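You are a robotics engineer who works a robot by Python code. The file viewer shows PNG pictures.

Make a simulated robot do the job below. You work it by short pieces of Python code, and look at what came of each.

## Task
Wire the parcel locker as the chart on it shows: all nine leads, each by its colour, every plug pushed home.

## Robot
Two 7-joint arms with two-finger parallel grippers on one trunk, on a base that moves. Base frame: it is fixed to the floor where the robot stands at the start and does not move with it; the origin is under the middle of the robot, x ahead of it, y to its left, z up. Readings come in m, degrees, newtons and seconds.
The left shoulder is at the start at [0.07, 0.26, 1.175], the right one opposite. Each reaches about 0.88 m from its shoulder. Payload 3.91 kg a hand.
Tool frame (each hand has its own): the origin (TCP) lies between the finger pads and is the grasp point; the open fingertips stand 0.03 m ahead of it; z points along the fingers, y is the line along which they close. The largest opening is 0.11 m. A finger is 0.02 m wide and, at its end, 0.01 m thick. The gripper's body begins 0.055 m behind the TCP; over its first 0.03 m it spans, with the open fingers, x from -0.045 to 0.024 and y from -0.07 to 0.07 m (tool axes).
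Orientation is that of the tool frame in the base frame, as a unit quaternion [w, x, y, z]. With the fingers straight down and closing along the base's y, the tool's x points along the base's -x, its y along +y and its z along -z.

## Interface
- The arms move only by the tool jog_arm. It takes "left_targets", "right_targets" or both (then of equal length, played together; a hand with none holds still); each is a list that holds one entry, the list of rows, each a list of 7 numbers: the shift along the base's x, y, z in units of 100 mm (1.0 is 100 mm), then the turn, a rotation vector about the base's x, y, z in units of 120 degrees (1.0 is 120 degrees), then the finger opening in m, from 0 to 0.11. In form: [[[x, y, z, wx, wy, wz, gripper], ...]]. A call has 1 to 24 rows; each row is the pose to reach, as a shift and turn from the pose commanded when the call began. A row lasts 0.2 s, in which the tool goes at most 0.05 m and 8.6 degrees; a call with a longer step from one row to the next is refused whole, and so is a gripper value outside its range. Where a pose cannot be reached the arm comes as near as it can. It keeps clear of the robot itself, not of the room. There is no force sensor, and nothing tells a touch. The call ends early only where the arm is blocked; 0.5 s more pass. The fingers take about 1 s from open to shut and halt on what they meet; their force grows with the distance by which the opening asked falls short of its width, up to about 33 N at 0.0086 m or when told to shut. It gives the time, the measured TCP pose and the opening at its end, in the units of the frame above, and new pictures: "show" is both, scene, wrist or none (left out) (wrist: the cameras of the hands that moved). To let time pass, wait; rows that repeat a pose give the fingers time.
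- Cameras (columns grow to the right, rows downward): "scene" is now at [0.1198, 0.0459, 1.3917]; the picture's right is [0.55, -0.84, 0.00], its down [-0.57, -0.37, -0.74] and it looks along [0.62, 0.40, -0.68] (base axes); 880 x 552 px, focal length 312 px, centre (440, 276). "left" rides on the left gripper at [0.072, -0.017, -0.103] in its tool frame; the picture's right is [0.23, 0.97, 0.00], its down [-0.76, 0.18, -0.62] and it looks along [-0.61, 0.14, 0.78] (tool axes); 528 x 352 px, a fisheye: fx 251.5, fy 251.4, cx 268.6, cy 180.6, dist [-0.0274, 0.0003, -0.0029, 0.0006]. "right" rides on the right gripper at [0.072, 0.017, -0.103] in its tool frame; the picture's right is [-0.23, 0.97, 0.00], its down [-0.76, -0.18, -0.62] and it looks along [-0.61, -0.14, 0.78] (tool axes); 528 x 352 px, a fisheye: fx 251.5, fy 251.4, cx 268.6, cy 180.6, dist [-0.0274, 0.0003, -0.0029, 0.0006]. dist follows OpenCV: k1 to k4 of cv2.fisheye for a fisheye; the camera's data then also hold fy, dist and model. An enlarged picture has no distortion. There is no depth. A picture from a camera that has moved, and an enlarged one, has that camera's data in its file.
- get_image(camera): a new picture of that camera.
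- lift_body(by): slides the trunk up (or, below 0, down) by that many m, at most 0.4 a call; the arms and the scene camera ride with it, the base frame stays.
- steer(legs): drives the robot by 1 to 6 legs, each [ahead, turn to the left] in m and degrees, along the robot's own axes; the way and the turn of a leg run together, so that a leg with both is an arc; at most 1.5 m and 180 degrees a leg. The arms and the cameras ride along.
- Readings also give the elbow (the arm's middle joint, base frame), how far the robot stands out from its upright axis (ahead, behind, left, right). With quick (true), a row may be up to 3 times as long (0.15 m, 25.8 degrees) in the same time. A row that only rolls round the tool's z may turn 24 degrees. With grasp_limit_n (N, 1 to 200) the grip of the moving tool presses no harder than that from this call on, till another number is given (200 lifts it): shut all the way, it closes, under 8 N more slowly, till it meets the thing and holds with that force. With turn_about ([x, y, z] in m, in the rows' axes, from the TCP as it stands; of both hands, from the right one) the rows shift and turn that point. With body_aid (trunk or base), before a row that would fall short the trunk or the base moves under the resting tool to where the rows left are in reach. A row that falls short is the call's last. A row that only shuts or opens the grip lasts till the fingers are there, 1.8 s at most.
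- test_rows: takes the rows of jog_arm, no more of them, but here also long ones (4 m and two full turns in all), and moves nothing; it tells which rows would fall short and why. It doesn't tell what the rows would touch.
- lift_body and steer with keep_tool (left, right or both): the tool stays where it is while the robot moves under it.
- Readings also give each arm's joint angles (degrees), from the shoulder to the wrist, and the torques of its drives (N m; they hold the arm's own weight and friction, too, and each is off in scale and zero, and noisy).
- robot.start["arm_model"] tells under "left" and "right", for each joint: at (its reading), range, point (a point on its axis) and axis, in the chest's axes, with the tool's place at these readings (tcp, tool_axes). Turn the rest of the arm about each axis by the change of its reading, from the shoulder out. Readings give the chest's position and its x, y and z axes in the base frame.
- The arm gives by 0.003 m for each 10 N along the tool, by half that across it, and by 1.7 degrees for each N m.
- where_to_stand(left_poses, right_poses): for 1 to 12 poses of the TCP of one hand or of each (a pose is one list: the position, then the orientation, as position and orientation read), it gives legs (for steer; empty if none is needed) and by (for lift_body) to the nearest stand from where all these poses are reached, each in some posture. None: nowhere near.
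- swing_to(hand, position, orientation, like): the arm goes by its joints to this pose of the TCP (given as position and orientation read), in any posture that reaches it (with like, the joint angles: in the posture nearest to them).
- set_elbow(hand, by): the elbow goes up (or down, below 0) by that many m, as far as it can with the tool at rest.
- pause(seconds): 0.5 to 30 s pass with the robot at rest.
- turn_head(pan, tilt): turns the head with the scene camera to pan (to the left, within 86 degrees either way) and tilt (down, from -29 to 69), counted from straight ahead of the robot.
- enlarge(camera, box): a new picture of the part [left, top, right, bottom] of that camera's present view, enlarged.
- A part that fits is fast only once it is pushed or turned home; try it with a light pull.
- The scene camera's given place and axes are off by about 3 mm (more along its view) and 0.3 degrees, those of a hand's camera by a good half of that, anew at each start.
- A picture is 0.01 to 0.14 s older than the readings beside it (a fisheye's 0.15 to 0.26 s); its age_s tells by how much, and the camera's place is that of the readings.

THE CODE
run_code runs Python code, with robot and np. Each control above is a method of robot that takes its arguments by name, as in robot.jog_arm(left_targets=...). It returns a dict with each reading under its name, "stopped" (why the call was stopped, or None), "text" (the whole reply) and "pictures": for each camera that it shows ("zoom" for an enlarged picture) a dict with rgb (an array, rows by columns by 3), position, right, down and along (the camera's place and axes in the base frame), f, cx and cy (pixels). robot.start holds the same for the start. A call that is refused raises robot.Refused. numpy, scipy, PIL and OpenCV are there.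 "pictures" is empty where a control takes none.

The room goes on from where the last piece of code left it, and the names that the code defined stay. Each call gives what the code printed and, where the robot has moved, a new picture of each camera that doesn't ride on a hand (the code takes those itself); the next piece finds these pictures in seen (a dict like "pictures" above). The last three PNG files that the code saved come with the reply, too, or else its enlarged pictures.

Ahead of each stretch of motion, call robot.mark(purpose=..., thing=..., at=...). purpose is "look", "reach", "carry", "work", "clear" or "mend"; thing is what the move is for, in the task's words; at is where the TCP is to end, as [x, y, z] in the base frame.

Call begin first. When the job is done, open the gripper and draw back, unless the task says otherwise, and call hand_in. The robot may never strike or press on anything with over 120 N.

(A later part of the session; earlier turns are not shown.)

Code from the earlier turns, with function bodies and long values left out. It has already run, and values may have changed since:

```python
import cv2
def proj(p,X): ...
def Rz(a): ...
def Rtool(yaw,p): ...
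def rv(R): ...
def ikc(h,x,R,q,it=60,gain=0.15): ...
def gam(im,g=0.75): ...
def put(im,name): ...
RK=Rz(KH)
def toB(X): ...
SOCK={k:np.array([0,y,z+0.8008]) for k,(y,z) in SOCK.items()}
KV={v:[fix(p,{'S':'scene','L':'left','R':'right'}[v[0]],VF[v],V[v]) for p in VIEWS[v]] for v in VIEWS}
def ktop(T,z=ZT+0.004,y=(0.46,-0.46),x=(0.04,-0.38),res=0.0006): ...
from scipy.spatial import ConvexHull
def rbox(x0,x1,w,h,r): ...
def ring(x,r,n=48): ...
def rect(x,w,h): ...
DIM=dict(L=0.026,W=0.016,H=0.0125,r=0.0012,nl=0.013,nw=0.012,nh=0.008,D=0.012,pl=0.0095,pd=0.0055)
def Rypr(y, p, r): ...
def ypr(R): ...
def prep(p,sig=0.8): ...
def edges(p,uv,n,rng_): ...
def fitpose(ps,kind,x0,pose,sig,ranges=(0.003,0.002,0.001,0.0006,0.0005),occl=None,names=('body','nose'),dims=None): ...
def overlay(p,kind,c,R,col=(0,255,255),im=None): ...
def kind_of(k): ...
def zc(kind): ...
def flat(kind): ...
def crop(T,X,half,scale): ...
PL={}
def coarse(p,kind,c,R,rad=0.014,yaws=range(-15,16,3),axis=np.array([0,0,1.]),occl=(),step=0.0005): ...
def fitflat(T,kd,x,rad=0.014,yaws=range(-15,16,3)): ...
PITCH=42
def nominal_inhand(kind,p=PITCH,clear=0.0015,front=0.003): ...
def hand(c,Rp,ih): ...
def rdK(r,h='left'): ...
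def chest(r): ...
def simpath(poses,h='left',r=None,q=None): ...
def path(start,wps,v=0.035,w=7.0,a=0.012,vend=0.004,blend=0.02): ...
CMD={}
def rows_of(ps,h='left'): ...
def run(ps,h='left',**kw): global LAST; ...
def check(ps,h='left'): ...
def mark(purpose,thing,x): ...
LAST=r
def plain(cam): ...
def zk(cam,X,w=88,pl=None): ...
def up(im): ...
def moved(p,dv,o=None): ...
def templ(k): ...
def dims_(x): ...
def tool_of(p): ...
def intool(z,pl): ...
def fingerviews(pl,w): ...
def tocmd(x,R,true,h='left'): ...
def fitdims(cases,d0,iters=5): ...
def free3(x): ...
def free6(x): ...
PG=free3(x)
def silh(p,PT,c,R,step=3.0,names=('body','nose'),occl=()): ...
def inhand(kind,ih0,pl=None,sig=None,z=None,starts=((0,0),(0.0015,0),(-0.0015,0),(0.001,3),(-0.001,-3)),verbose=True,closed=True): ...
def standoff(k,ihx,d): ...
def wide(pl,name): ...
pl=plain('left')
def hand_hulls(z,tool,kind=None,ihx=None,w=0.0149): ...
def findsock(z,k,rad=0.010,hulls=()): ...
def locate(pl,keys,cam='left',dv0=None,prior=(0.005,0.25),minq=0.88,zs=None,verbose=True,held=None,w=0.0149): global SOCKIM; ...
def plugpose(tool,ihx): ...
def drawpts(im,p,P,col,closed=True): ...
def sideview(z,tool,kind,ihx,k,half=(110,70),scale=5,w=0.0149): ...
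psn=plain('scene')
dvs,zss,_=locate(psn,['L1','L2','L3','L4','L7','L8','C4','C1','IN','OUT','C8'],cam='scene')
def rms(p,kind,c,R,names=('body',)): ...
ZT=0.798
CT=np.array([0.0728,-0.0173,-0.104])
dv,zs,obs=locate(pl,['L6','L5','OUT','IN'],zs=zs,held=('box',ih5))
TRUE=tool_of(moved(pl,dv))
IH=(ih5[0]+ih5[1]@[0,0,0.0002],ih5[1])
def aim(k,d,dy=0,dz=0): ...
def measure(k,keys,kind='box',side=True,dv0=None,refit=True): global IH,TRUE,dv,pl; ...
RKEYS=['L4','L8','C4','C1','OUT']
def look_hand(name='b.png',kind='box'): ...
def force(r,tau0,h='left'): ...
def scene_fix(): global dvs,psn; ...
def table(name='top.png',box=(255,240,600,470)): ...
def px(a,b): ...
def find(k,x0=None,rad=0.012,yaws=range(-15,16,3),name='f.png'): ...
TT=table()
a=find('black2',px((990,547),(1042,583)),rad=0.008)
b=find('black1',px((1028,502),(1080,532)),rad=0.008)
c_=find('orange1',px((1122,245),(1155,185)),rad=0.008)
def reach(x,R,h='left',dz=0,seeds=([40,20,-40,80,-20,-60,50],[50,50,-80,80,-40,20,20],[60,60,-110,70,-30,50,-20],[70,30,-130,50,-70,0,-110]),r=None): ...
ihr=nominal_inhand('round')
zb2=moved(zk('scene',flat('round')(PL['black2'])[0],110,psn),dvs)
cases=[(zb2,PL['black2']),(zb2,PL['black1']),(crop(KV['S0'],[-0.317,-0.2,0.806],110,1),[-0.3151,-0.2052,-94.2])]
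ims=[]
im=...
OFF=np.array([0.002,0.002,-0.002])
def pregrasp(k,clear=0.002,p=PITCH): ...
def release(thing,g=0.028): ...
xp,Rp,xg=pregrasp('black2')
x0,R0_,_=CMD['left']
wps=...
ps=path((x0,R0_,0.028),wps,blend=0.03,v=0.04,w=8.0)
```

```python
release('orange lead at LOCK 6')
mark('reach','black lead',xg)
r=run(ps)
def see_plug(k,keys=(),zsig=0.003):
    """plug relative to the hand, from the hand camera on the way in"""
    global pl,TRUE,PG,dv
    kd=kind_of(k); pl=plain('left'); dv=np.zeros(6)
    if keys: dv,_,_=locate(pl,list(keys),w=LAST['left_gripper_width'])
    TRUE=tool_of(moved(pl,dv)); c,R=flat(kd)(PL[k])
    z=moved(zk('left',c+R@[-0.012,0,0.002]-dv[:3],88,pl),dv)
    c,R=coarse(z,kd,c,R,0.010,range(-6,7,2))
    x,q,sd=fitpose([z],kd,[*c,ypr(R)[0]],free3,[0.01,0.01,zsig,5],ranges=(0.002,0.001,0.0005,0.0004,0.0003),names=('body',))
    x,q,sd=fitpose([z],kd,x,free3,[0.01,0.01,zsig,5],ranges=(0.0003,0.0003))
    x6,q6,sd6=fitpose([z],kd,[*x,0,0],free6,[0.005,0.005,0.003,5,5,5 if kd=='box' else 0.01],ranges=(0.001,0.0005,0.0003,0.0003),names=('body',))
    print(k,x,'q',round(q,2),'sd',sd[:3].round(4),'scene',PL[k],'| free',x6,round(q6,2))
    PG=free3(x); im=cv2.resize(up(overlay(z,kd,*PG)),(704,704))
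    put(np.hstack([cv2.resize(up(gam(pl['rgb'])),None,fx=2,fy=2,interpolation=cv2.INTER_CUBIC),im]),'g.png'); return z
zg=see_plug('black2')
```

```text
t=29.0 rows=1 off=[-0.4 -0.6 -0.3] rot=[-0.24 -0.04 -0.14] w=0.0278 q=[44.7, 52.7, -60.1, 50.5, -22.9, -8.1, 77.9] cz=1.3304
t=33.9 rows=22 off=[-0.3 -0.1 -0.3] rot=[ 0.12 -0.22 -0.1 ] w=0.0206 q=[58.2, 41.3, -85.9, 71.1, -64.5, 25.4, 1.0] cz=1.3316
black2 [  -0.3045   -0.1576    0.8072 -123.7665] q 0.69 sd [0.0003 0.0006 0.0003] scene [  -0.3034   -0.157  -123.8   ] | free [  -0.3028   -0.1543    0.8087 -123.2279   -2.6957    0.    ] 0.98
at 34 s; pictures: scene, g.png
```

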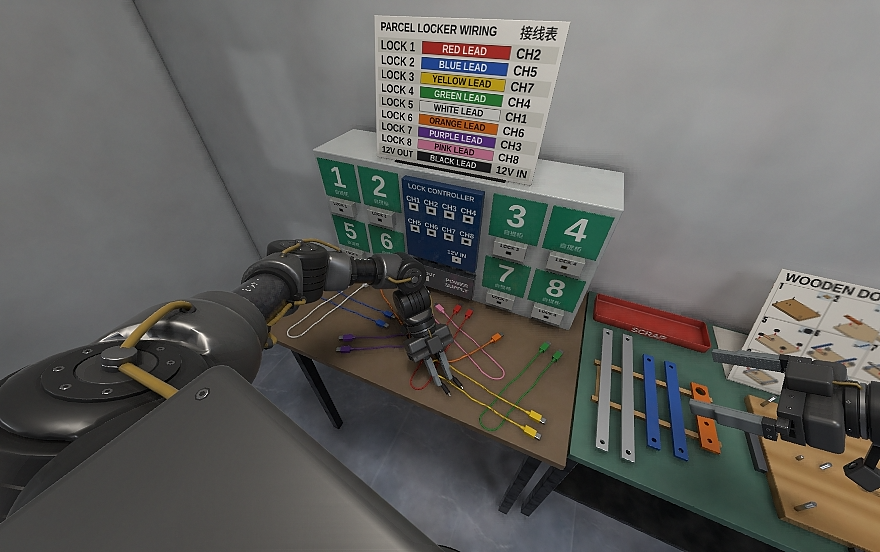

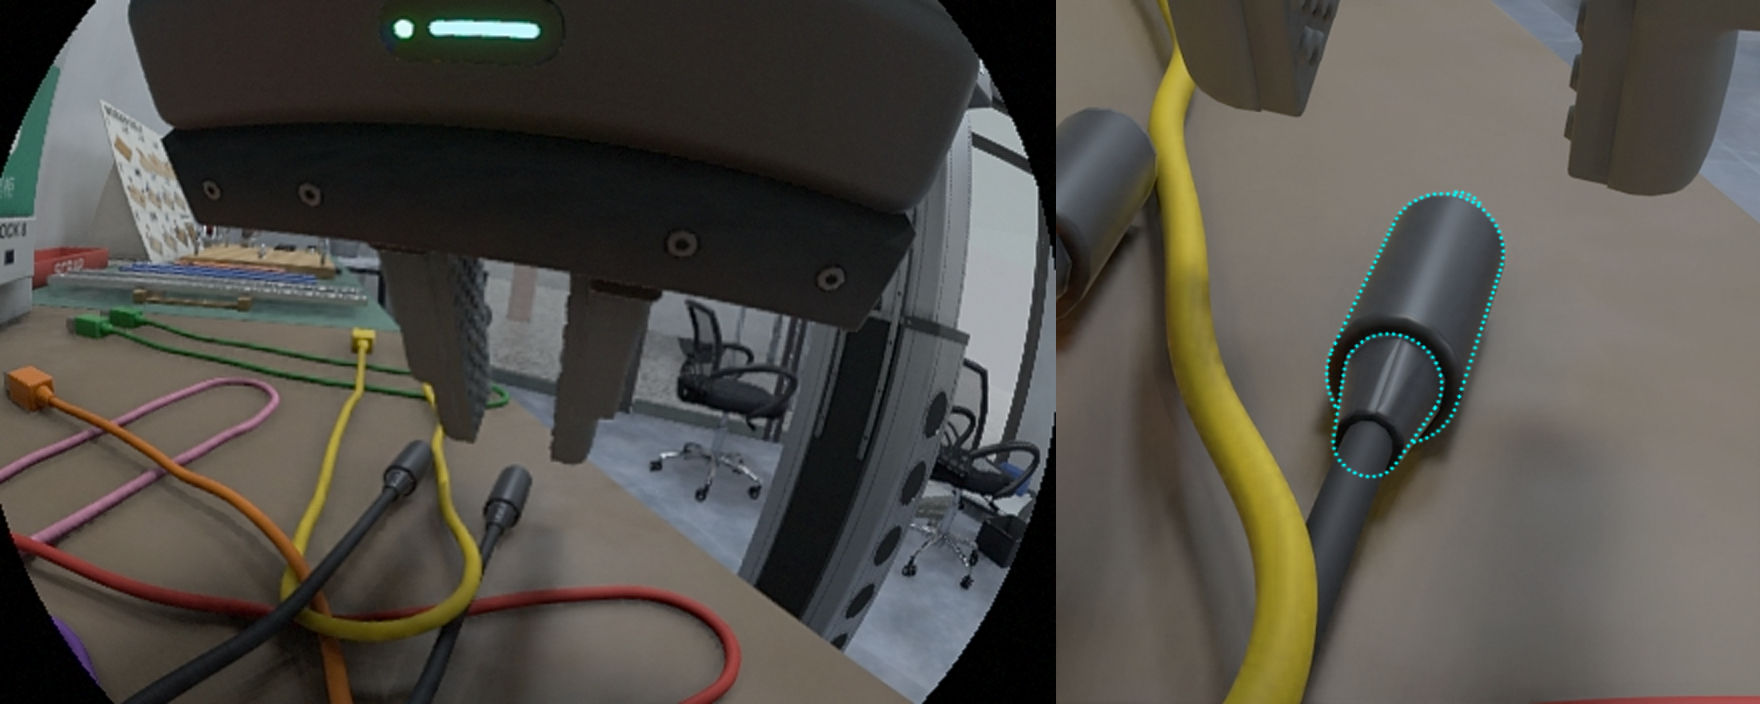

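```python
def fingers(im,p,tool,w,col=(255,0,255)):
    x,R=tool
    for s in (1,-1): drawpts(im,p,[x+R@[a,s*(w/2+0.0007),b] for a,b in((0.0098,0.005),(0.0098,0.03),(-0.0098,0.03),(-0.0098,0.005))],col,False)
    return im
SKEYS=['L1','L4','L8','C4','C1','L7']; scene_fix()
zs_=moved(zk('scene',flat('round')(PL['black2'])[0],110,psn),dvs)
x6,q,sd=fitpose([zs_],'round',[*flat('round')(PL['black2'])[0],-123.8,0,0],free6,[0.005,0.005,0.0003,5,5,0.01],ranges=(0.001,0.0006,0.0006)); print(x6,q,sd)
ims=[]
for cand in (np.array([-0.3045,-0.1576,0.8072]),np.array([-0.3028,-0.1543,0.8087])):
    sh=x6[:3]-cand; tl=(TRUE[0]+sh,TRUE[1]); q_=crop([zs_],x6[:3]+[0,0.01,0.015],130,3)
    ims.append(fingers(overlay(q_,'round',*free6(x6)),q_,tl,0.0206))
put(np.hstack(ims),'a.png')
```

```text
[  -0.3035   -0.1569    0.8037 -124.6452    4.0314   -0.    ] 0.9565217391304348 [0.0002 0.0001 0.0003 0.5061 1.3267 0.01  ]
at 34 s; pictures: a.png
```

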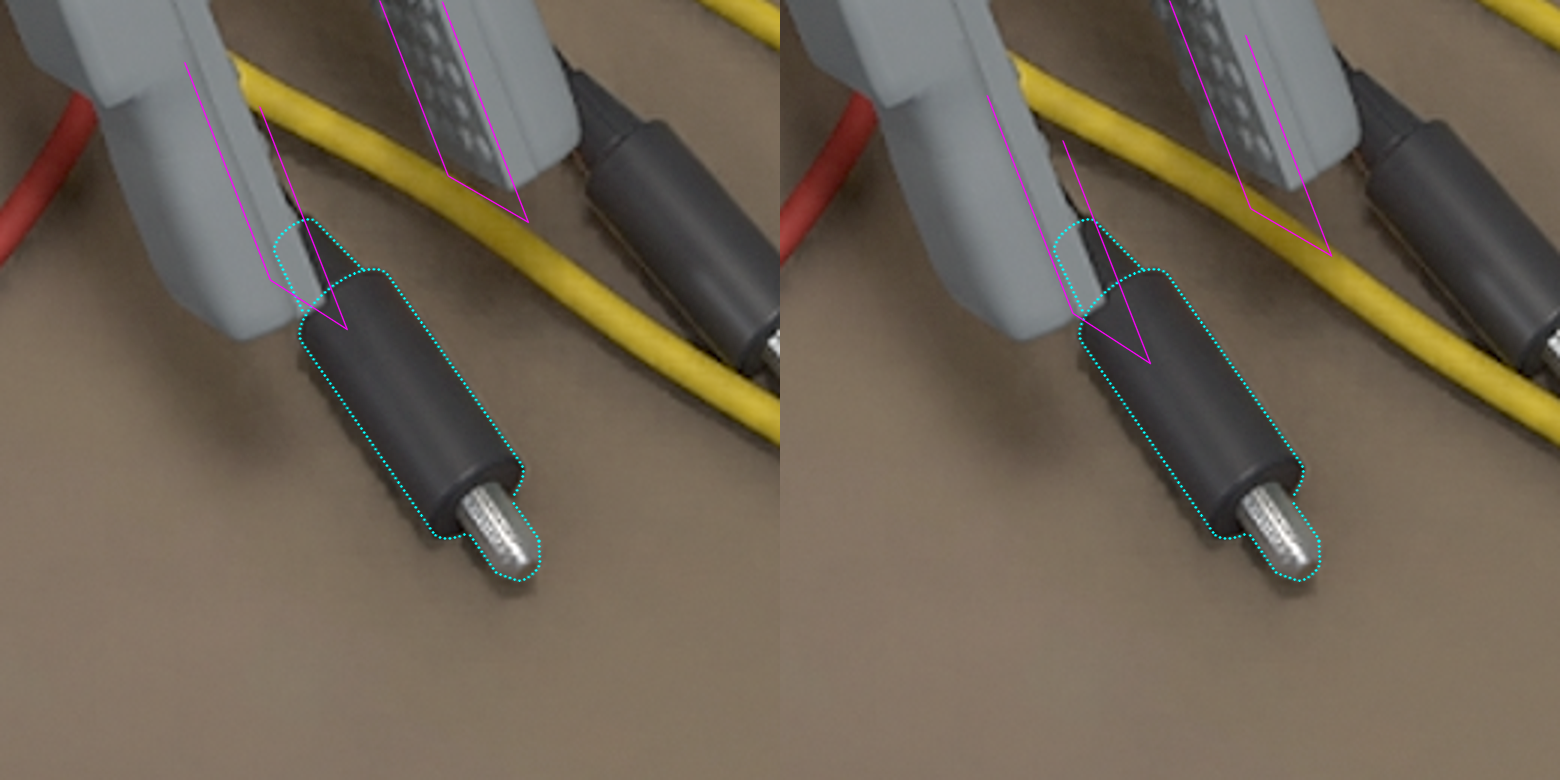

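```python
DIM.update(rr=0.001,Lr=0.026)
def parts(kind,d=None):
    d=d or DIM
    if kind=='box':
        boot=np.vstack([ring(-d['L'],0.0043),ring(-d['L']-0.010,0.0028)])
        return {'body':rbox(-d['L'],0,d['W'],d['H'],d['r']),'nose':np.vstack([rect(0,d['nw'],d['nh']),rect(d['nl']-0.002,d['nw'],d['nh']),rect(d['nl'],d['nw']-0.003,d['nh']-0.003)]),'boot':boot}
    L=d['Lr']; r=d['rr']; boot=np.vstack([ring(-L,0.0043),ring(-L-0.010,0.0028)]); t=np.linspace(0,np.pi/2,4)
    body=np.vstack([ring(-r+r*np.sin(a),d['D']/2-r+r*np.cos(a)) for a in t]+[ring(-L+r-r*np.sin(a),d['D']/2-r+r*np.cos(a)) for a in t])
    return {'body':body,'nose':np.vstack([ring(0,d['pd']/2),ring(d['pl']-0.002,d['pd']/2),ring(d['pl'],d['pd']/2-0.0013)]),'boot':boot}
for D_,L_,rr in ((0.012,0.026,0.0003),(0.012,0.026,0.001),(0.012,0.026,0.0015),(0.012,0.025,0.0003),(0.0115,0.025,0.0003),(0.0115,0.026,0.001)):
    DIM.update(D=D_,Lr=L_,rr=rr)
    x,q,sd=fitpose([zg],'round',[-0.305,-0.158,0.807,-123.5],free3,[0.01,0.01,0.01,5],ranges=(0.002,0.001,0.0005,0.0004,0.0003),names=('body',))
    s=f'{D_} {L_} {rr} hand {x} rms {rms(zg,"round",*free3(x)):.2f} scene'
    for p,x0 in cases:
        x,q,sd=fitpose([p],'round',x0,flat('round'),[0.01,0.01,10],ranges=(0.002,0.001,0.0006,0.0006),names=('body',)); s+=f' {rms(p,"round",*flat("round")(x)):.2f}'
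    print(s)
c=np.array([-0.305,-0.158,0.807]); put(up(gam(crop([zg],c+Rz(-123.5)@[-0.018,0,0],130,3.5)['rgb'],0.6)),'a.png')
```

```text
0.012 0.026 0.0003 hand [  -0.3064   -0.161     0.8052 -123.7897] rms 0.52 scene 1.10 0.93 0.71
0.012 0.026 0.001 hand [  -0.3056   -0.1595    0.8061 -123.7792] rms 0.59 scene 1.00 0.89 0.61
0.012 0.026 0.0015 hand [  -0.3058   -0.1597    0.8062 -123.6636] rms 0.69 scene 1.01 0.87 0.63
0.012 0.025 0.0003 hand [  -0.3055   -0.1594    0.8059 -123.7796] rms 0.57 scene 0.99 0.86 0.65
0.0115 0.025 0.0003 hand [  -0.3032   -0.1551    0.8084 -123.8018] rms 0.51 scene 0.65 0.77 0.47
0.0115 0.026 0.001 hand [  -0.3033   -0.1551    0.8086 -123.8049] rms 0.45 scene 0.60 0.75 0.33
at 34 s; pictures: a.png
```

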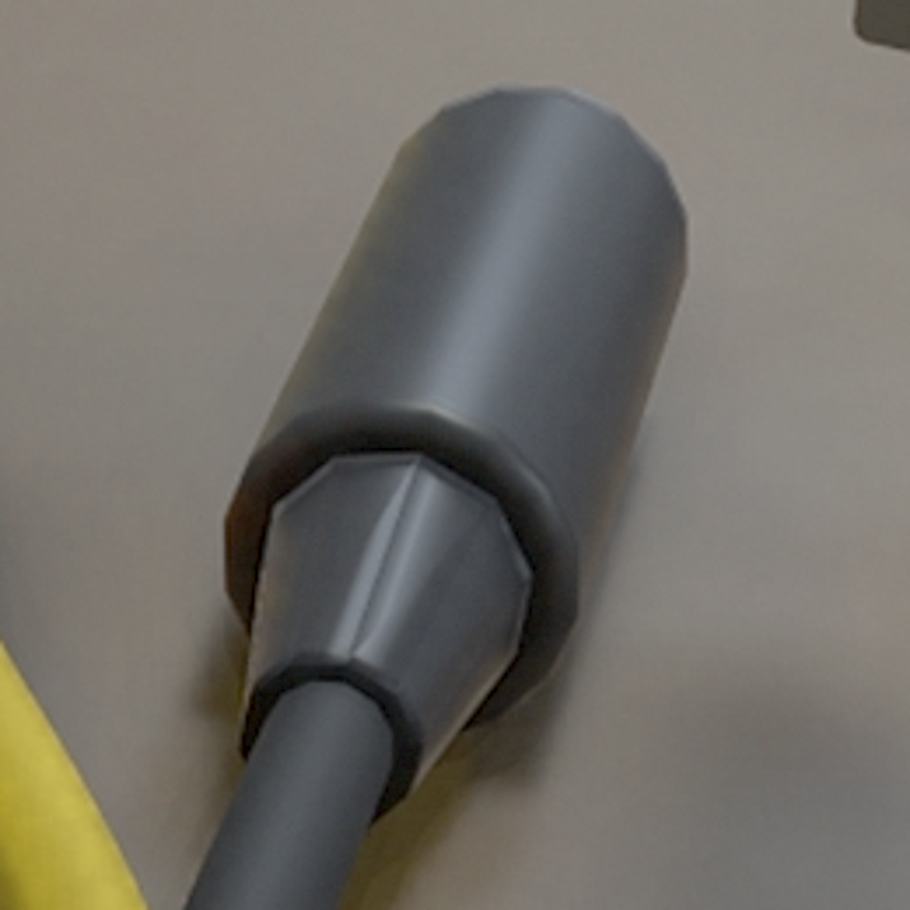

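```python
DIM.update(D=0.0119,Lr=0.026,rr=0.0004)
PG=(np.array([-0.3062,-0.1603,0.8054]),Rz(-123.8))
ihr=nominal_inhand('round',clear=0.0013,front=0.0035)
def lower(ihx,g,dy=0.0):
    xg,Rg=hand(PG[0]+PG[1]@[0,dy,0],PG[1],ihx); print('move mm',((xg-TRUE[0])*1000).round(1),np.degrees(rv(Rg@TRUE[1].T)).round(1))
    xc,Rc=tocmd(xg,Rg,TRUE); return run(path(CMD['left'],[(xc,Rc,g)],v=0.015,a=0.008,vend=0.003))
r=lower(ihr,0.020,dy=-0.0008)
pl=plain('left'); ih1,z,im=inhand('round',ihr,pl,closed=False,sig=(0.002,0.003,0.003,3,1,0.01)); 
zs_=moved(zk('scene',flat('round')(PL['black2'])[0],110,psn),dvs); q_=crop([zs_],flat('round')(PL['black2'])[0]+[0,0.01,0.008],132,3)
put(np.hstack([im,gam(q_['rgb'])]),'a.png'); print(r['left_joint torques'])
```

```text
move mm [ -5.1  -6.1 -26.3] [-0.1  0.2  0.3]
t=35.1 rows=4 off=[ 0.1 -1.3  2.9] rot=[-0.34 -0.14  0.17] w=0.0205 q=[56.1, 38.9, -86.7, 66.8, -62.6, 26.1, -0.8] cz=1.3323
  in hand: d mm [-0.19 -0.79 -1.13] ypr [ 0.06 -0.74  0.  ] q 0.99 sd [0.74 0.09 0.22] [0.22 0.43 0.01] others [0.98, 0.98, 0.97, 0.97, 0.94]
[18.54, 3.22, 3.76, 2.55, 0.16, 0.03, 0.05]
at 35 s; pictures: scene, a.png
```

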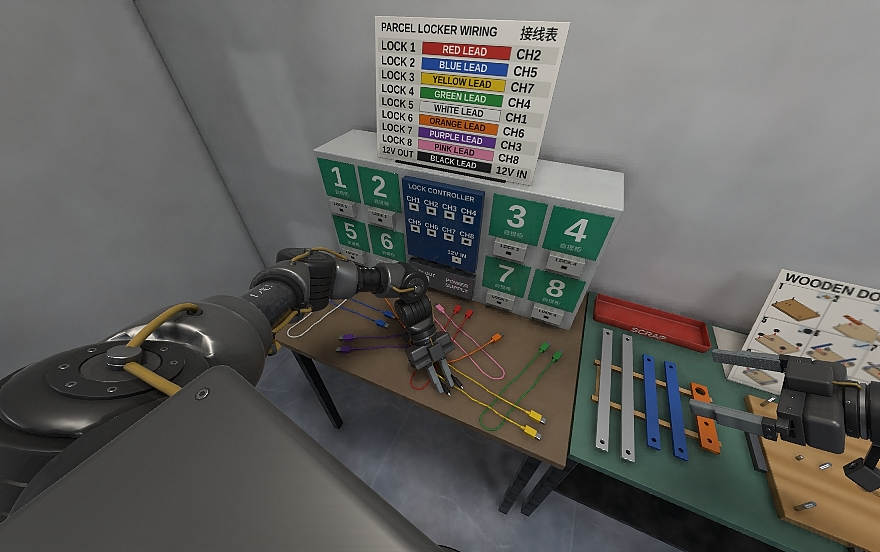

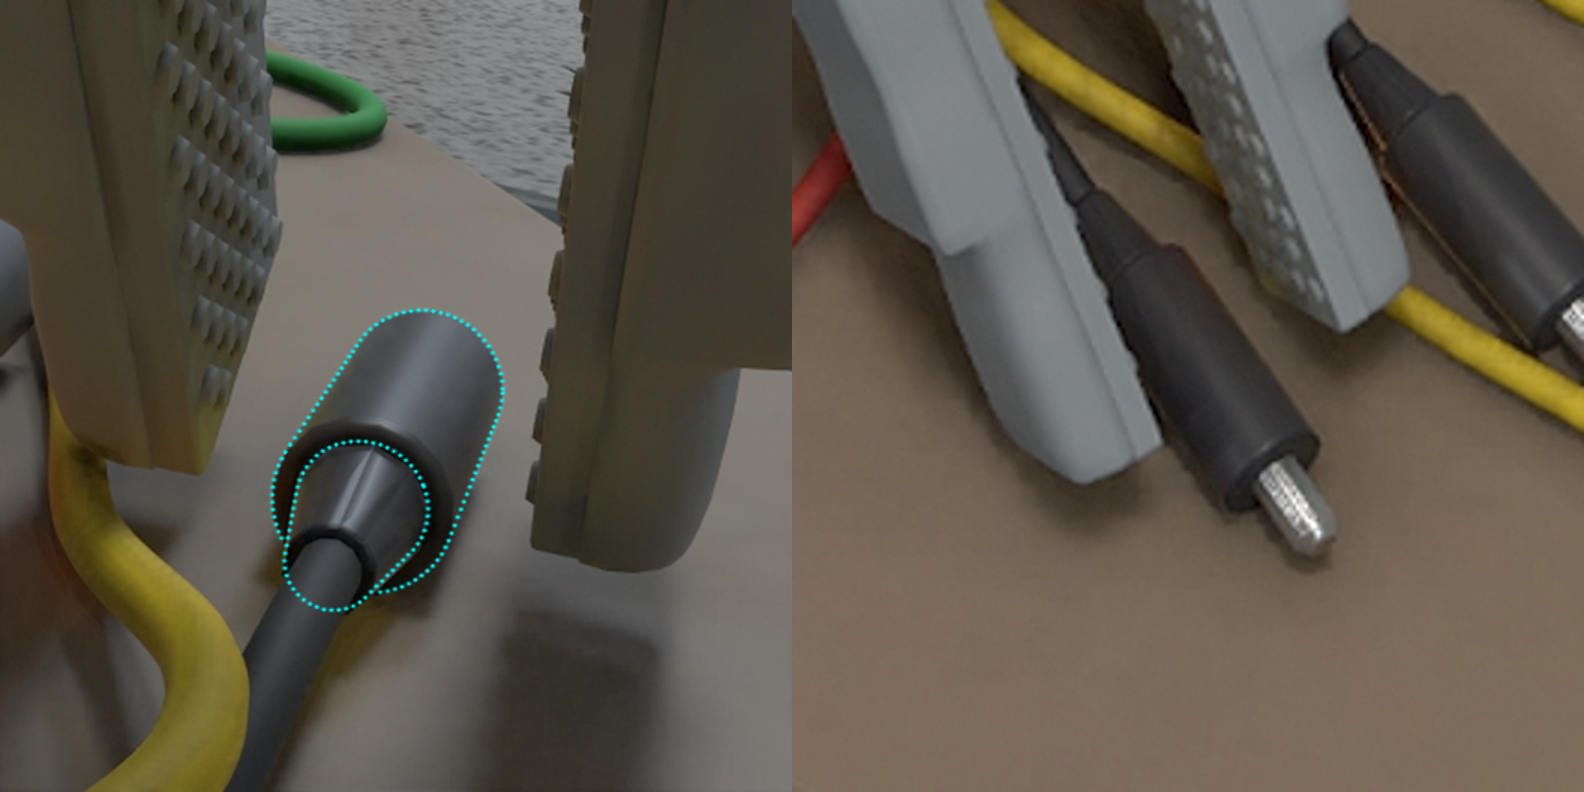

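```python
x0,R0_,_=CMD['left']; d=PG[1]@np.array([0.0005,-0.0012,-0.0005])
r=run([(x0+d*0.6,R0_,0.0150),(x0+d,R0_,0.0150)])
pl=plain('left'); ih1,z,im=inhand('round',ihr,pl,closed=False,sig=(0.002,0.003,0.003,3,1,0.01)); put(im,'a.png'); print(r['left_joint torques'])
```

```text
t=35.9 rows=2 off=[3.4 0.7 2.2] rot=[-0.31 -0.36  0.34] w=0.0154 q=[56.0, 39.2, -86.4, 67.4, -62.2, 25.6, -0.4] cz=1.3333
  in hand: d mm [ 0.32 -1.46 -0.93] ypr [ 0.92 -0.78 -0.  ] q 0.82 sd [0.79 0.12 0.24] [0.25 0.44 0.01] others [0.8, 0.8, 0.41, 0.39, 0.25]
[15.78, 3.87, 2.37, 2.8, -0.6, -0.08, 0.14]
at 36 s; pictures: scene, a.png
```

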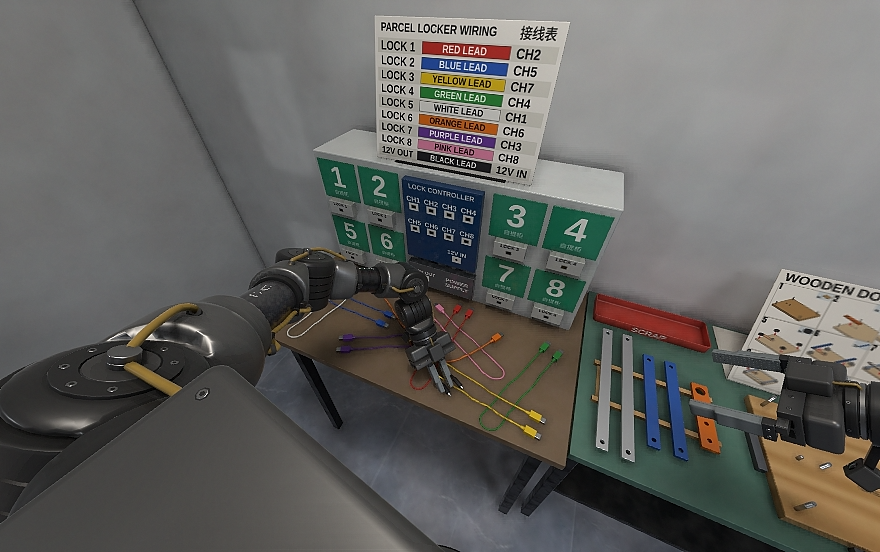

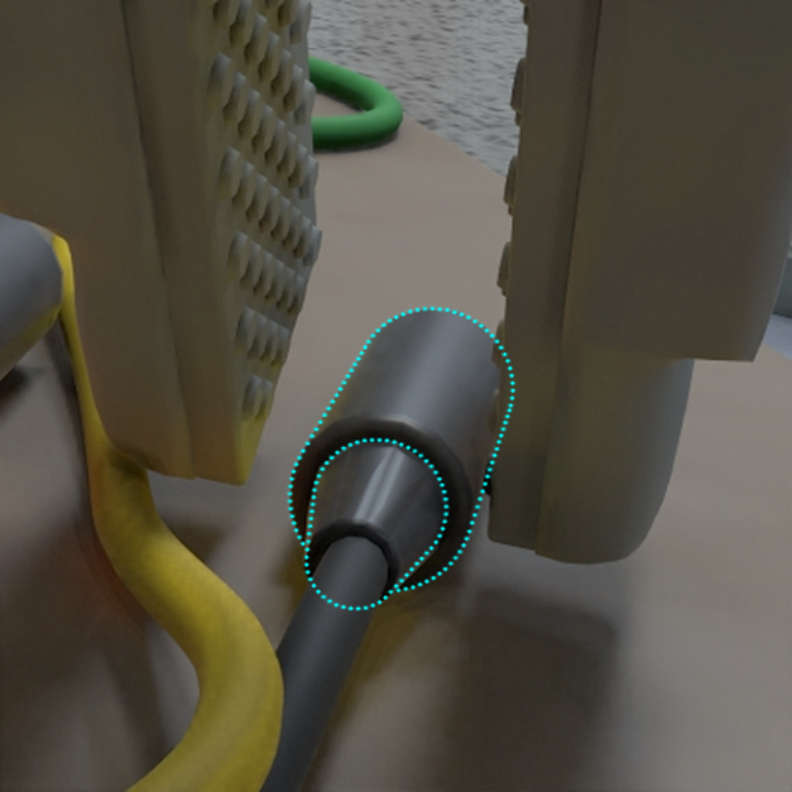

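```python
x0,R0_,_=CMD['left']
r=run([(x0,R0_,0.0)])
pl=plain('left'); ih2,z,im=inhand('round',(ihr[0]+ihr[1]@[0,-0.0003,-0.001],ihr[1]),pl,sig=(0.0008,0.0008,0.003,0.5,3,0.01)); put(im,'a.png'); print(r['left_joint torques'])
```

```text
t=36.4 rows=1 off=[3.4 0.4 2.2] rot=[-0.42 -0.33  0.08] w=0.0111 q=[56.0, 39.0, -86.6, 67.0, -62.4, 26.1, -0.8] cz=1.3333
  in hand: d mm [ 0.33 -0.93  0.03] ypr [ 1.   -0.88  0.  ] q 1.0 sd [0.69 0.15 0.26] [0.29 0.47 0.01] others [1.0, 1.0, 1.0, 1.0, 1.0]
[16.49, 3.55, 2.06, 1.93, -0.74, -0.08, 0.04]
at 36 s; pictures: scene, a.png
```

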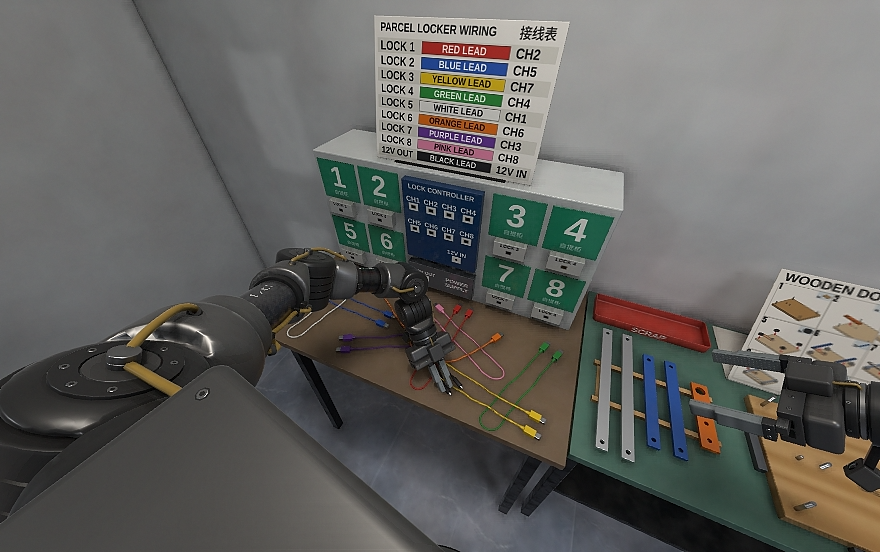

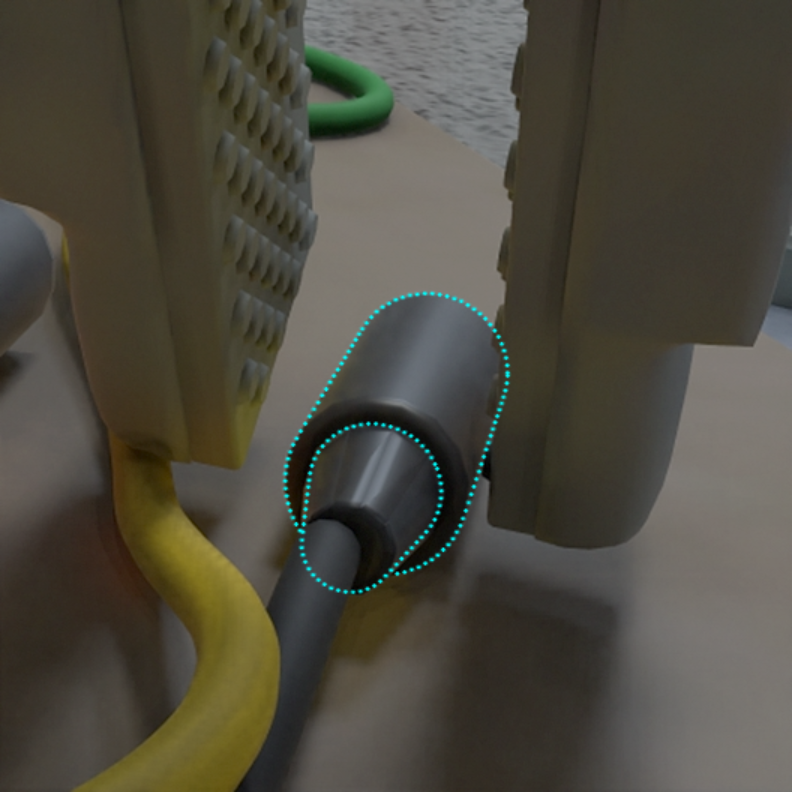

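```python
def settle():
    global LAST
    LAST=robot.pause(seconds=0.5); x,R=rdK(LAST); print(f"  settled t={LAST['time_s']} off={((x-CMD['left'][0])*1000).round(1)} w={LAST['left_gripper_width']}")
settle()
pl=plain('left'); ih2,z,im=inhand('round',(ihr[0]+ihr[1]@[0,-0.0003,-0.001],ihr[1]),pl,sig=(0.0008,0.0008,0.003,0.5,3,0.01)); put(im,'a.png'); print(LAST['left_joint torques'])
```

```text
settled t=36.9 off=[3.3 0.3 2.2] w=0.0108
  in hand: d mm [-0.11  0.71  0.08] ypr [ 1.9  -0.31 -0.  ] q 0.96 sd [0.68 0.14 0.23] [0.27 0.45 0.01] others [0.77, 0.76, 0.76, 0.76, 0.67]
[16.19, 4.11, 1.87, 2.11, -0.77, -0.11, 0.07]
at 37 s; pictures: scene, a.png
```

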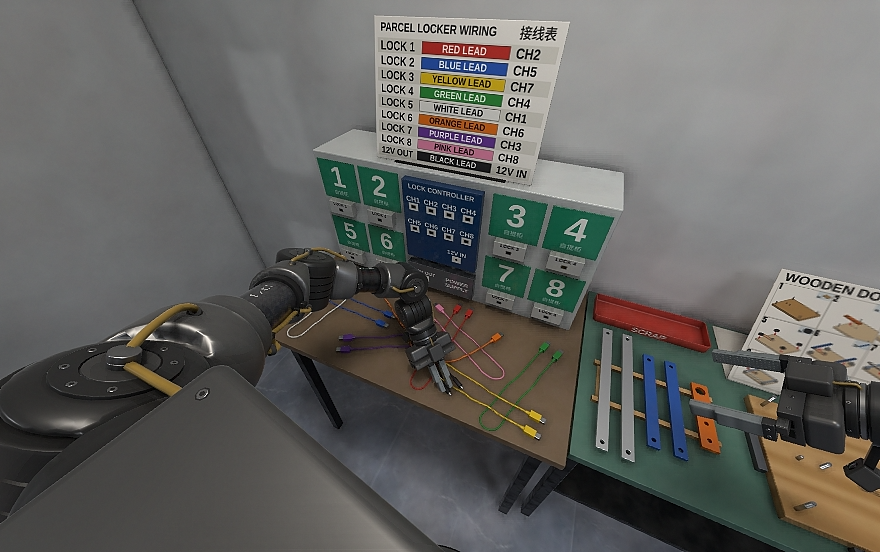

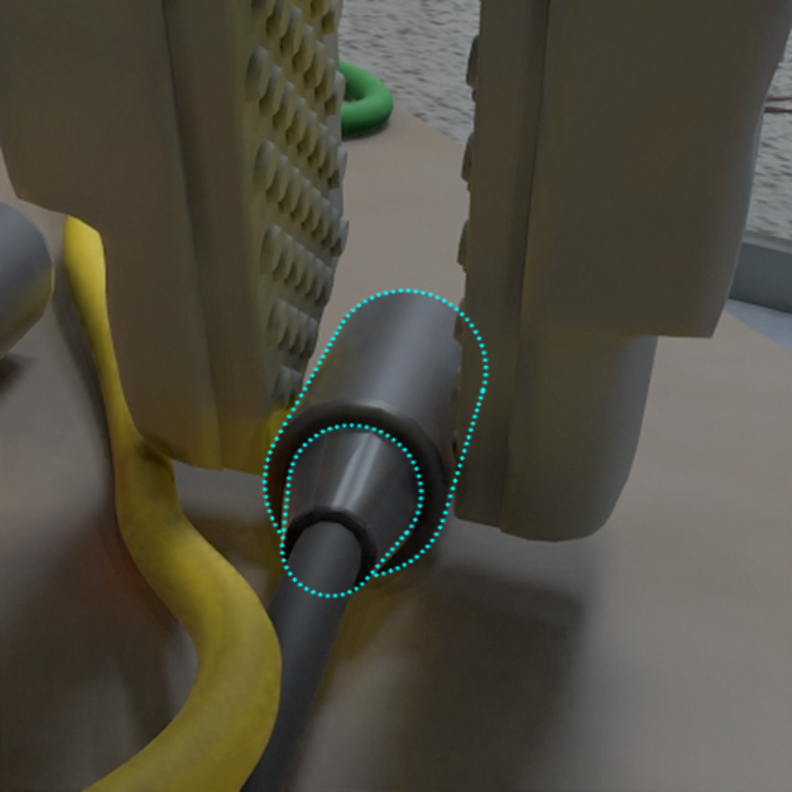

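```python
IH=ih2
def standoff(k,ihx,d,dy=0.0,dz=0.0):
    x,R=hand(SOCK[k]+[-d,dy,dz],np.eye(3),ihx); return x-OFF,R
xs_,Rs_=standoff('OUT',IH,0.042,-0.003)
x0,R0_,g0=CMD['left']
wps=[(x0+[0,0,0.055],R0_,0.0),(np.array([-0.22,-0.05,0.96]),Rtool(-65,42),0.0),(np.array([-0.12,0.035,0.93]),Rtool(-8,42),0.0),(xs_,Rs_,0.0)]
ps=path(CMD['left'],wps,blend=0.03,v=0.04,w=8.0); check(ps)
mark('carry','black lead to 12V OUT',standoff('OUT',IH,0)[0])
r=run(ps); settle()
pl=plain('left'); wide(pl,'a.png')
def measure(k,keys,kind='box',side=True,dv0=None,refit=True,sig=None):
    global pl,TRUE,IH,dv,ZSIDE
    pl=plain('left'); ims=[]
    if refit:
        IH2,_,im=inhand(kind,IH,pl,sig=sig or ((0.0003,0.0006,0.002,0.3,2,0.3) if kind=='box' else (0.0003,0.001,0.002,2,3,0.01)),starts=((0,0),))
    else:
        IH2=IH; xt,Rt=tool_of(pl); z=intool(zk('left',xt+Rt@(IH[0]+IH[1]@[-0.012,0,0.003]),88,pl),pl); im=up(overlay(z,kind,*IH))
    ims.append(im)
    dv,zs,obs=locate(pl,keys,held=(kind,IH2),dv0=dv0,w=LAST['left_gripper_width']); TRUE=tool_of(moved(pl,dv))
    c,R=plugpose(TRUE,IH2); print('true-cmd',((TRUE[0]-CMD['left'][0])*1000).round(2),np.degrees(rv(TRUE[1]@CMD['left'][1].T)).round(2))
    print('PLUG - SOCKET mm',((c-SOCK[k])*1000).round(2),'ypr',ypr(R).round(2),'torques',LAST['left_joint torques'])
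    if side:
        pr=plain('right'); z=zk('right',SOCK[k]-[0.02,0,0],70,pr)
        dvr,_,_=locate(pr,RKEYS,cam='right',verbose=False); z=moved(z,dvr); ZSIDE=z
        sc=z['f']/np.linalg.norm(c-z['position']); hw=int(0.045*sc)
        ims.append(sideview(z,TRUE,kind,IH2,k,half=(hw,hw),scale=396/hw,w=LAST['left_gripper_width']))
    put(np.hstack([cv2.resize(i,(792,792),interpolation=cv2.INTER_CUBIC) for i in ims]),'m.png')
    return IH2
RKEYS=['L4','L8','C4','C1','OUT','IN']
IH2=measure('OUT',['OUT','IN','L7'],kind='round')
```

```text
rows 22 max err 0.0001 min margin 26 end q [ 32.  48. -41.  78. -28. -36.  78.]
every row is in reach
t=41.7 rows=22 off=[0.7 0.7 1.1] rot=[-0.12  0.   -0.07] w=0.0108 q=[41.3, 52.6, -59.6, 79.0, -25.5, -32.7, 88.7] cz=1.3284
  settled t=42.3 off=[0.5 0.3 1. ] w=0.0108
  in hand: d mm [-0.03 -0.18 -0.12] ypr [-0.62 -0.34 -0.  ] q 0.96 sd [0.29 0.13 0.14] [0.33 0.38 0.01] others [0.95]
  skip IN 0.56
  loc mm [ 0.21 -0.05 -1.39] deg [0.   0.01 0.01] sd [0.97 0.93 0.87] [0.08 0.25 0.23]
  res {'OUT': [0.0, 0.0, 1.0], 'L7': [-0.0, -0.0, 0.99]}
true-cmd [ 3.65  1.87 -1.38] [-0.14 -0.01 -0.16]
PLUG - SOCKET mm [-40.37  -3.46   0.5 ] ypr [-0.78 -0.33 -0.14] torques [19.48, 9.07, 5.93, 4.0, 0.98, 0.01, -0.08]
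at 42 s; pictures: scene, a.png, m.png
```

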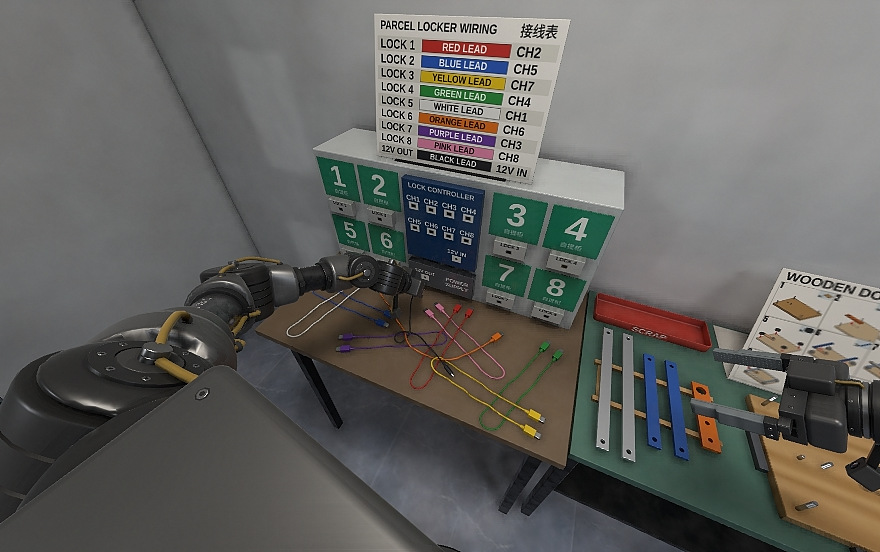

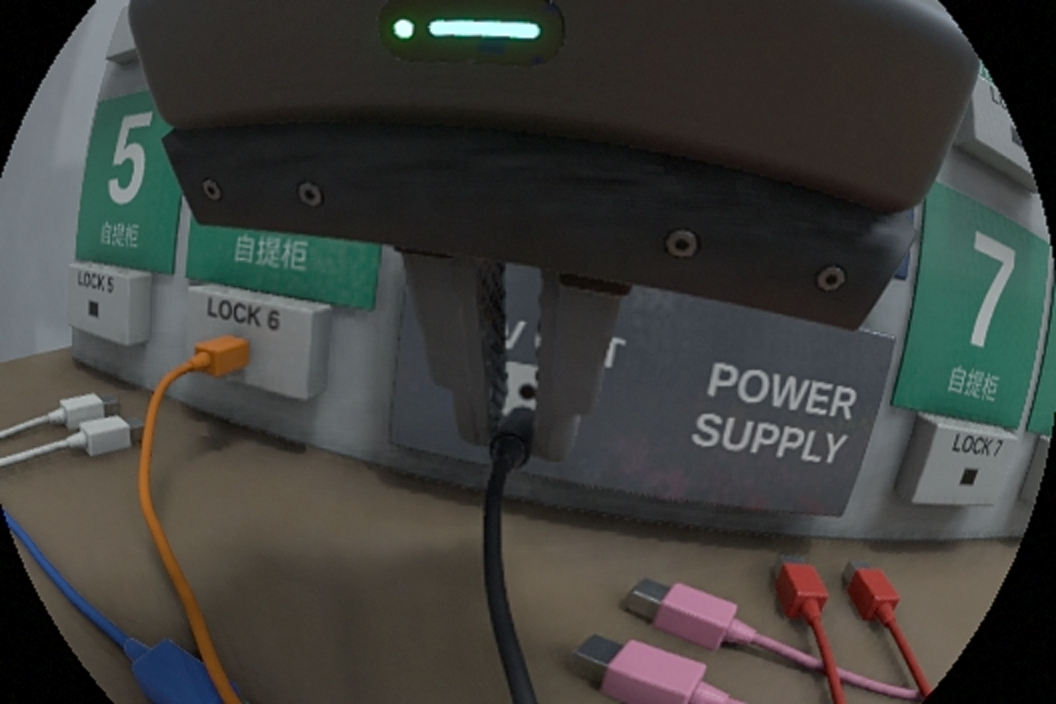

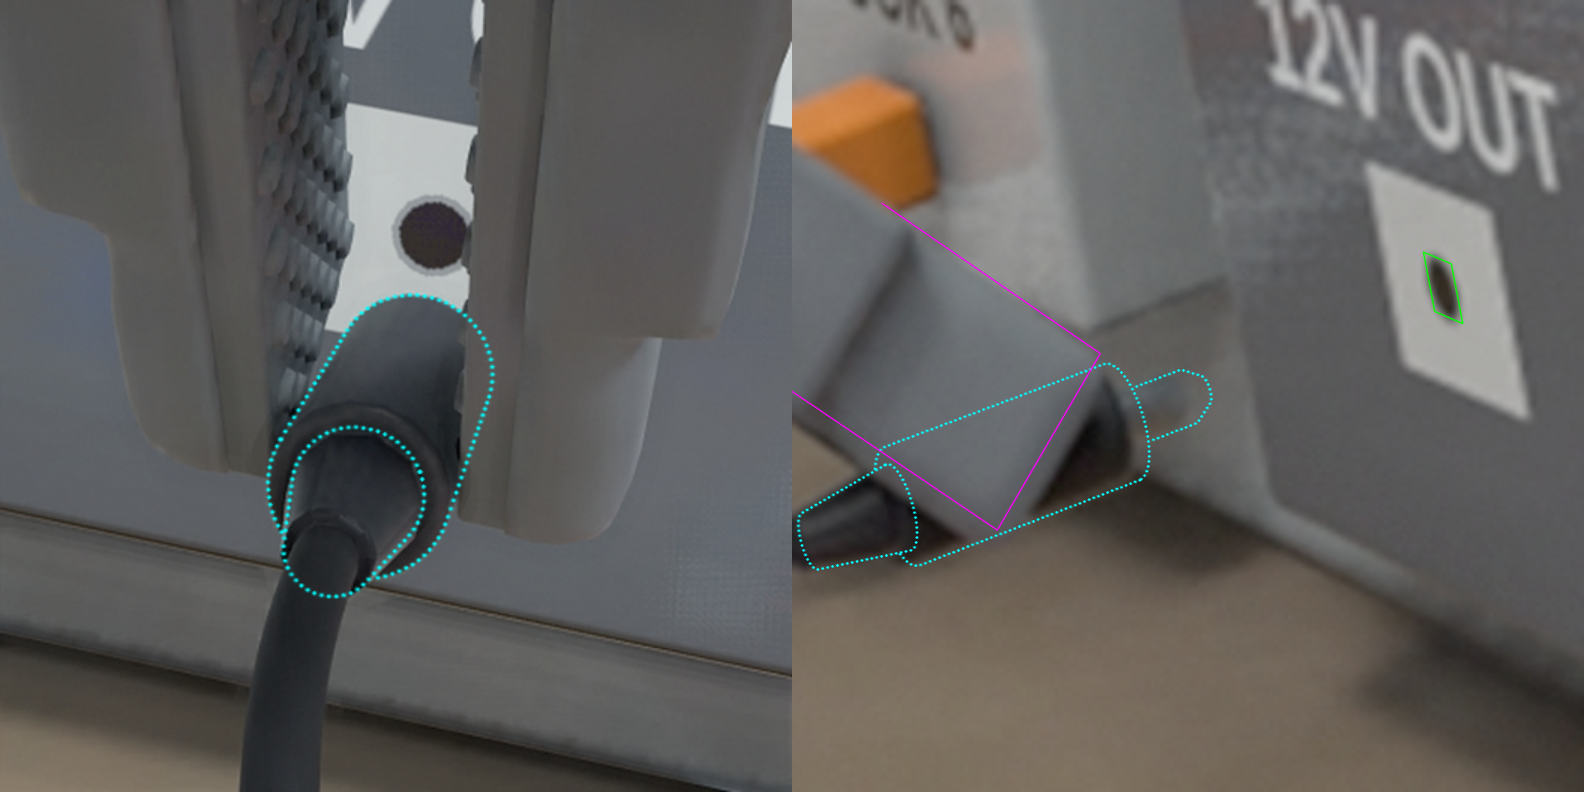

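```python
def totool(z,tool):
    x,R=tool; q={k:v for k,v in z.items()}; q['position']=R.T@(z['position']-x)
    for a in ('right','down','along'): q[a]=R.T@z[a]
    return q
def both(kind,ih0,k,sig=None,show=True):
    """in-hand pose from the hand camera and the side camera"""
    xt,Rt=tool_of(pl); zl=intool(zk('left',xt+Rt@(ih0[0]+ih0[1]@[-0.012,0,0.003]),88,pl),pl); zs2=totool(ZSIDE,TRUE)
    w=LAST['left_gripper_width']
    def oc(p):
        if p is zl: return [ConvexHull(proj(p,np.array([[a*0.0102,-(w/2-0.0003+b),c] for a in(-1,1) for b in(0,0.012) for c in(-0.03,0.030)])))]
        return [ConvexHull(proj(p,np.array([[a*0.0105,-(w/2+b),c] for a in(-1,1) for b in(0,0.008) for c in(-0.03,0.028)])))]
    sig=sig or ((0.003,0.001,0.002,0.4,2,0.3) if kind=='box' else (0.003,0.001,0.002,2,3,0.01))
    pose=lambda x:(ih0[0]+ih0[1]@x[:3],ih0[1]@Rypr(*x[3:6])); ray_=ih0[1].T@(ih0[0]-zl['position']); ray_/=np.linalg.norm(ray_); res_=[]
    for s in (-0.002,0,0.002):
        x,q,sd=fitpose([zl,zs2],kind,[*(ray_*s),0,0,0],pose,sig,ranges=(0.0004,0.0004,0.0003,0.0003),names=('body',),occl=oc); res_.append((q,x,sd))
    print('  starts',[(round(q,2),round(x[0]*1000,1)) for q,x,_ in res_]); q,x,sd=max(res_,key=lambda a:a[0]); ihx=pose(x)
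    c,R=plugpose(TRUE,ihx); print('  both: d mm',(x[:3]*1000).round(2),x[3:].round(2),'sd',(sd[:3]*1000).round(2),'PLUG - SOCKET mm',((c-SOCK[k])*1000).round(2),'ypr',ypr(R).round(2))
    sc=ZSIDE['f']/np.linalg.norm(c-ZSIDE['position']); hw=int(0.045*sc)
    if show: put(np.hstack([cv2.resize(i,(792,792),interpolation=cv2.INTER_CUBIC) for i in (up(overlay(zl,kind,*ihx)),sideview(ZSIDE,TRUE,kind,ihx,k,half=(hw,hw),scale=396/hw,w=w))]),'m.png')
    return ihx
dv,zs,obs=locate(pl,['OUT','L5','L7'],held=('round',IH2),w=0.0108); TRUE=tool_of(moved(pl,dv))
IH3=both('round',IH2,'OUT')
```

```text
loc mm [ 0.29 -0.   -1.31] deg [-0.09  0.04  0.02] sd [0.34 0.19 0.83] [0.04 0.25 0.05]
  res {'OUT': [0.0, -0.05, 1.0], 'L5': [-0.15, 0.44, 0.99], 'L7': [0.1, 0.38, 0.99]}
  starts [(0.84, np.float64(-2.2)), (0.85, np.float64(-2.1)), (0.83, np.float64(-2.1))]
  both: d mm [-2.11 -0.27  0.64] [ 0.09 -0.78  0.  ] sd [0.28 0.13 0.14] PLUG - SOCKET mm [-42.44  -3.7    1.13] ypr [-0.67 -1.14 -0.23]
at 42 s; pictures: m.png
```

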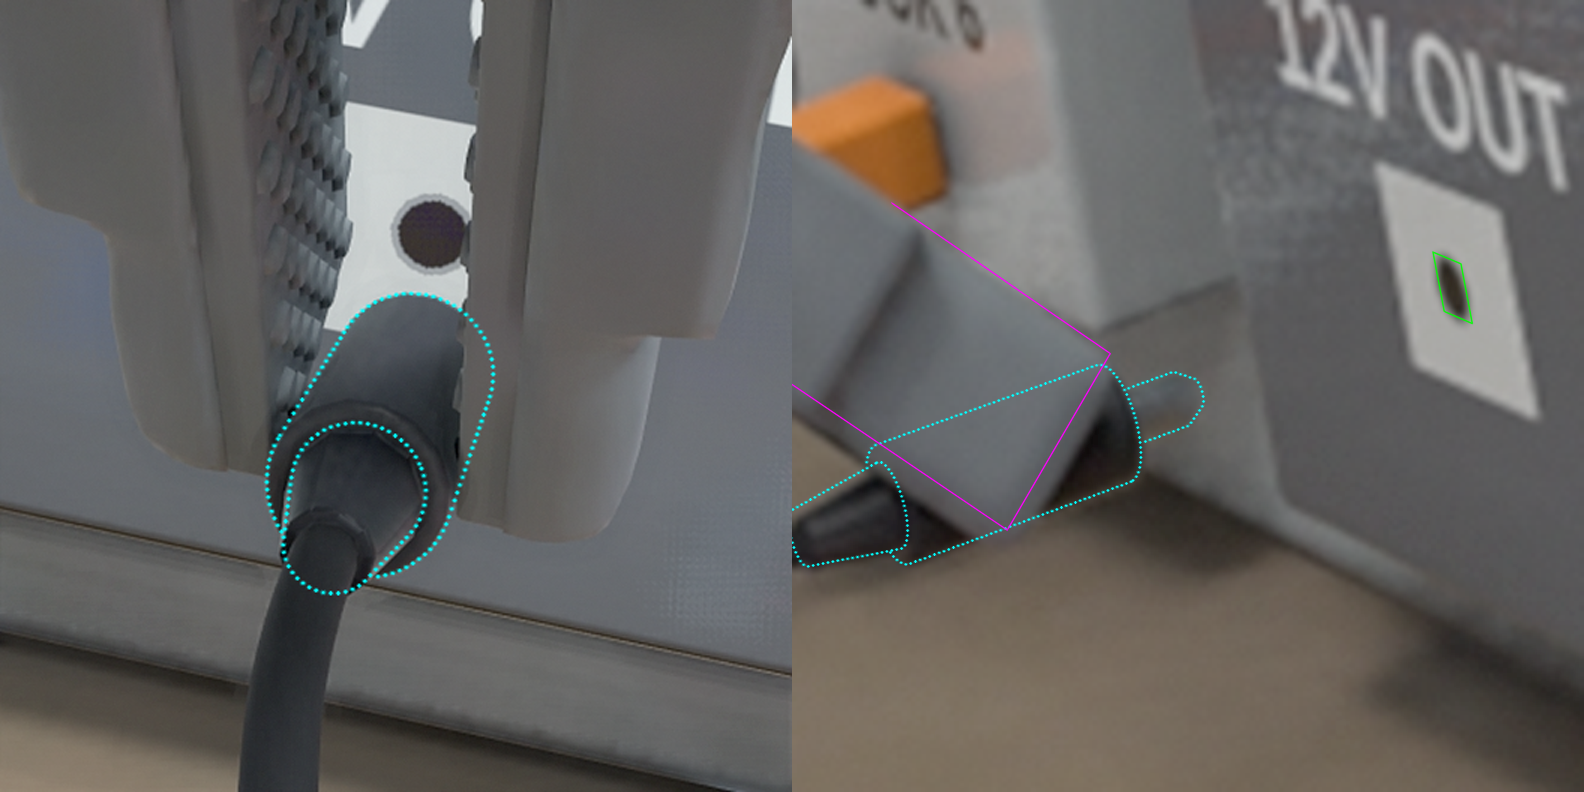

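```python
SOCK['OUT'][2]-=0.00035
dv,zs,obs=locate(pl,['OUT','L5','L7'],held=('round',IH3),w=0.0108,zs=zs); TRUE=tool_of(moved(pl,dv))
IH=IH3
mark('work','black plug into 12V OUT',standoff('OUT',IH,0)[0])
xc,Rc=aim('OUT',0.012); xm,_=aim('OUT',0.022)
r=run(path(CMD['left'],[(xm,Rc,0.0),(xc,Rc,0.0)],v=0.012,a=0.007,vend=0.003,blend=0.004)); settle()
tau0=np.array(LAST['left_joint torques'])
IH2=measure('OUT',['L5','L7'],kind='round',refit=False)
```

```text
loc mm [ 0.19 -0.02 -1.68] deg [-0.1   0.02  0.02] sd [0.34 0.19 0.84] [0.04 0.25 0.05]
  res {'OUT': [0.0, -0.01, 1.0], 'L5': [-0.04, 0.11, 0.99], 'L7': [0.02, 0.08, 0.99]}
t=43.5 rows=5 off=[ 0.9 -0.8 -0.6] rot=[ 0.14  0.08 -0.02] w=0.0108 q=[43.6, 48.9, -59.6, 71.3, -24.2, -30.4, 85.2] cz=1.3284
  settled t=44.0 off=[ 0.8 -1.1 -0.7] w=0.0108
  loc mm [ 0.77 -0.1  -2.48] deg [-0.05  0.02  0.01] sd [0.37 2.23 0.74] [0.08 0.25 0.21]
  res {'L5': [0.0, 0.0, 0.99], 'L7': [-0.0, -0.0, 1.0]}
true-cmd [ 3.    1.61 -2.69] [ 0.01  0.08 -0.15]
PLUG - SOCKET mm [-12.65  -0.19  -1.01] ypr [ 0.   -0.08  0.24] torques [20.92, 8.4, 5.66, 3.99, 1.06, 0.05, -0.07]
at 44 s; pictures: scene, m.png
```

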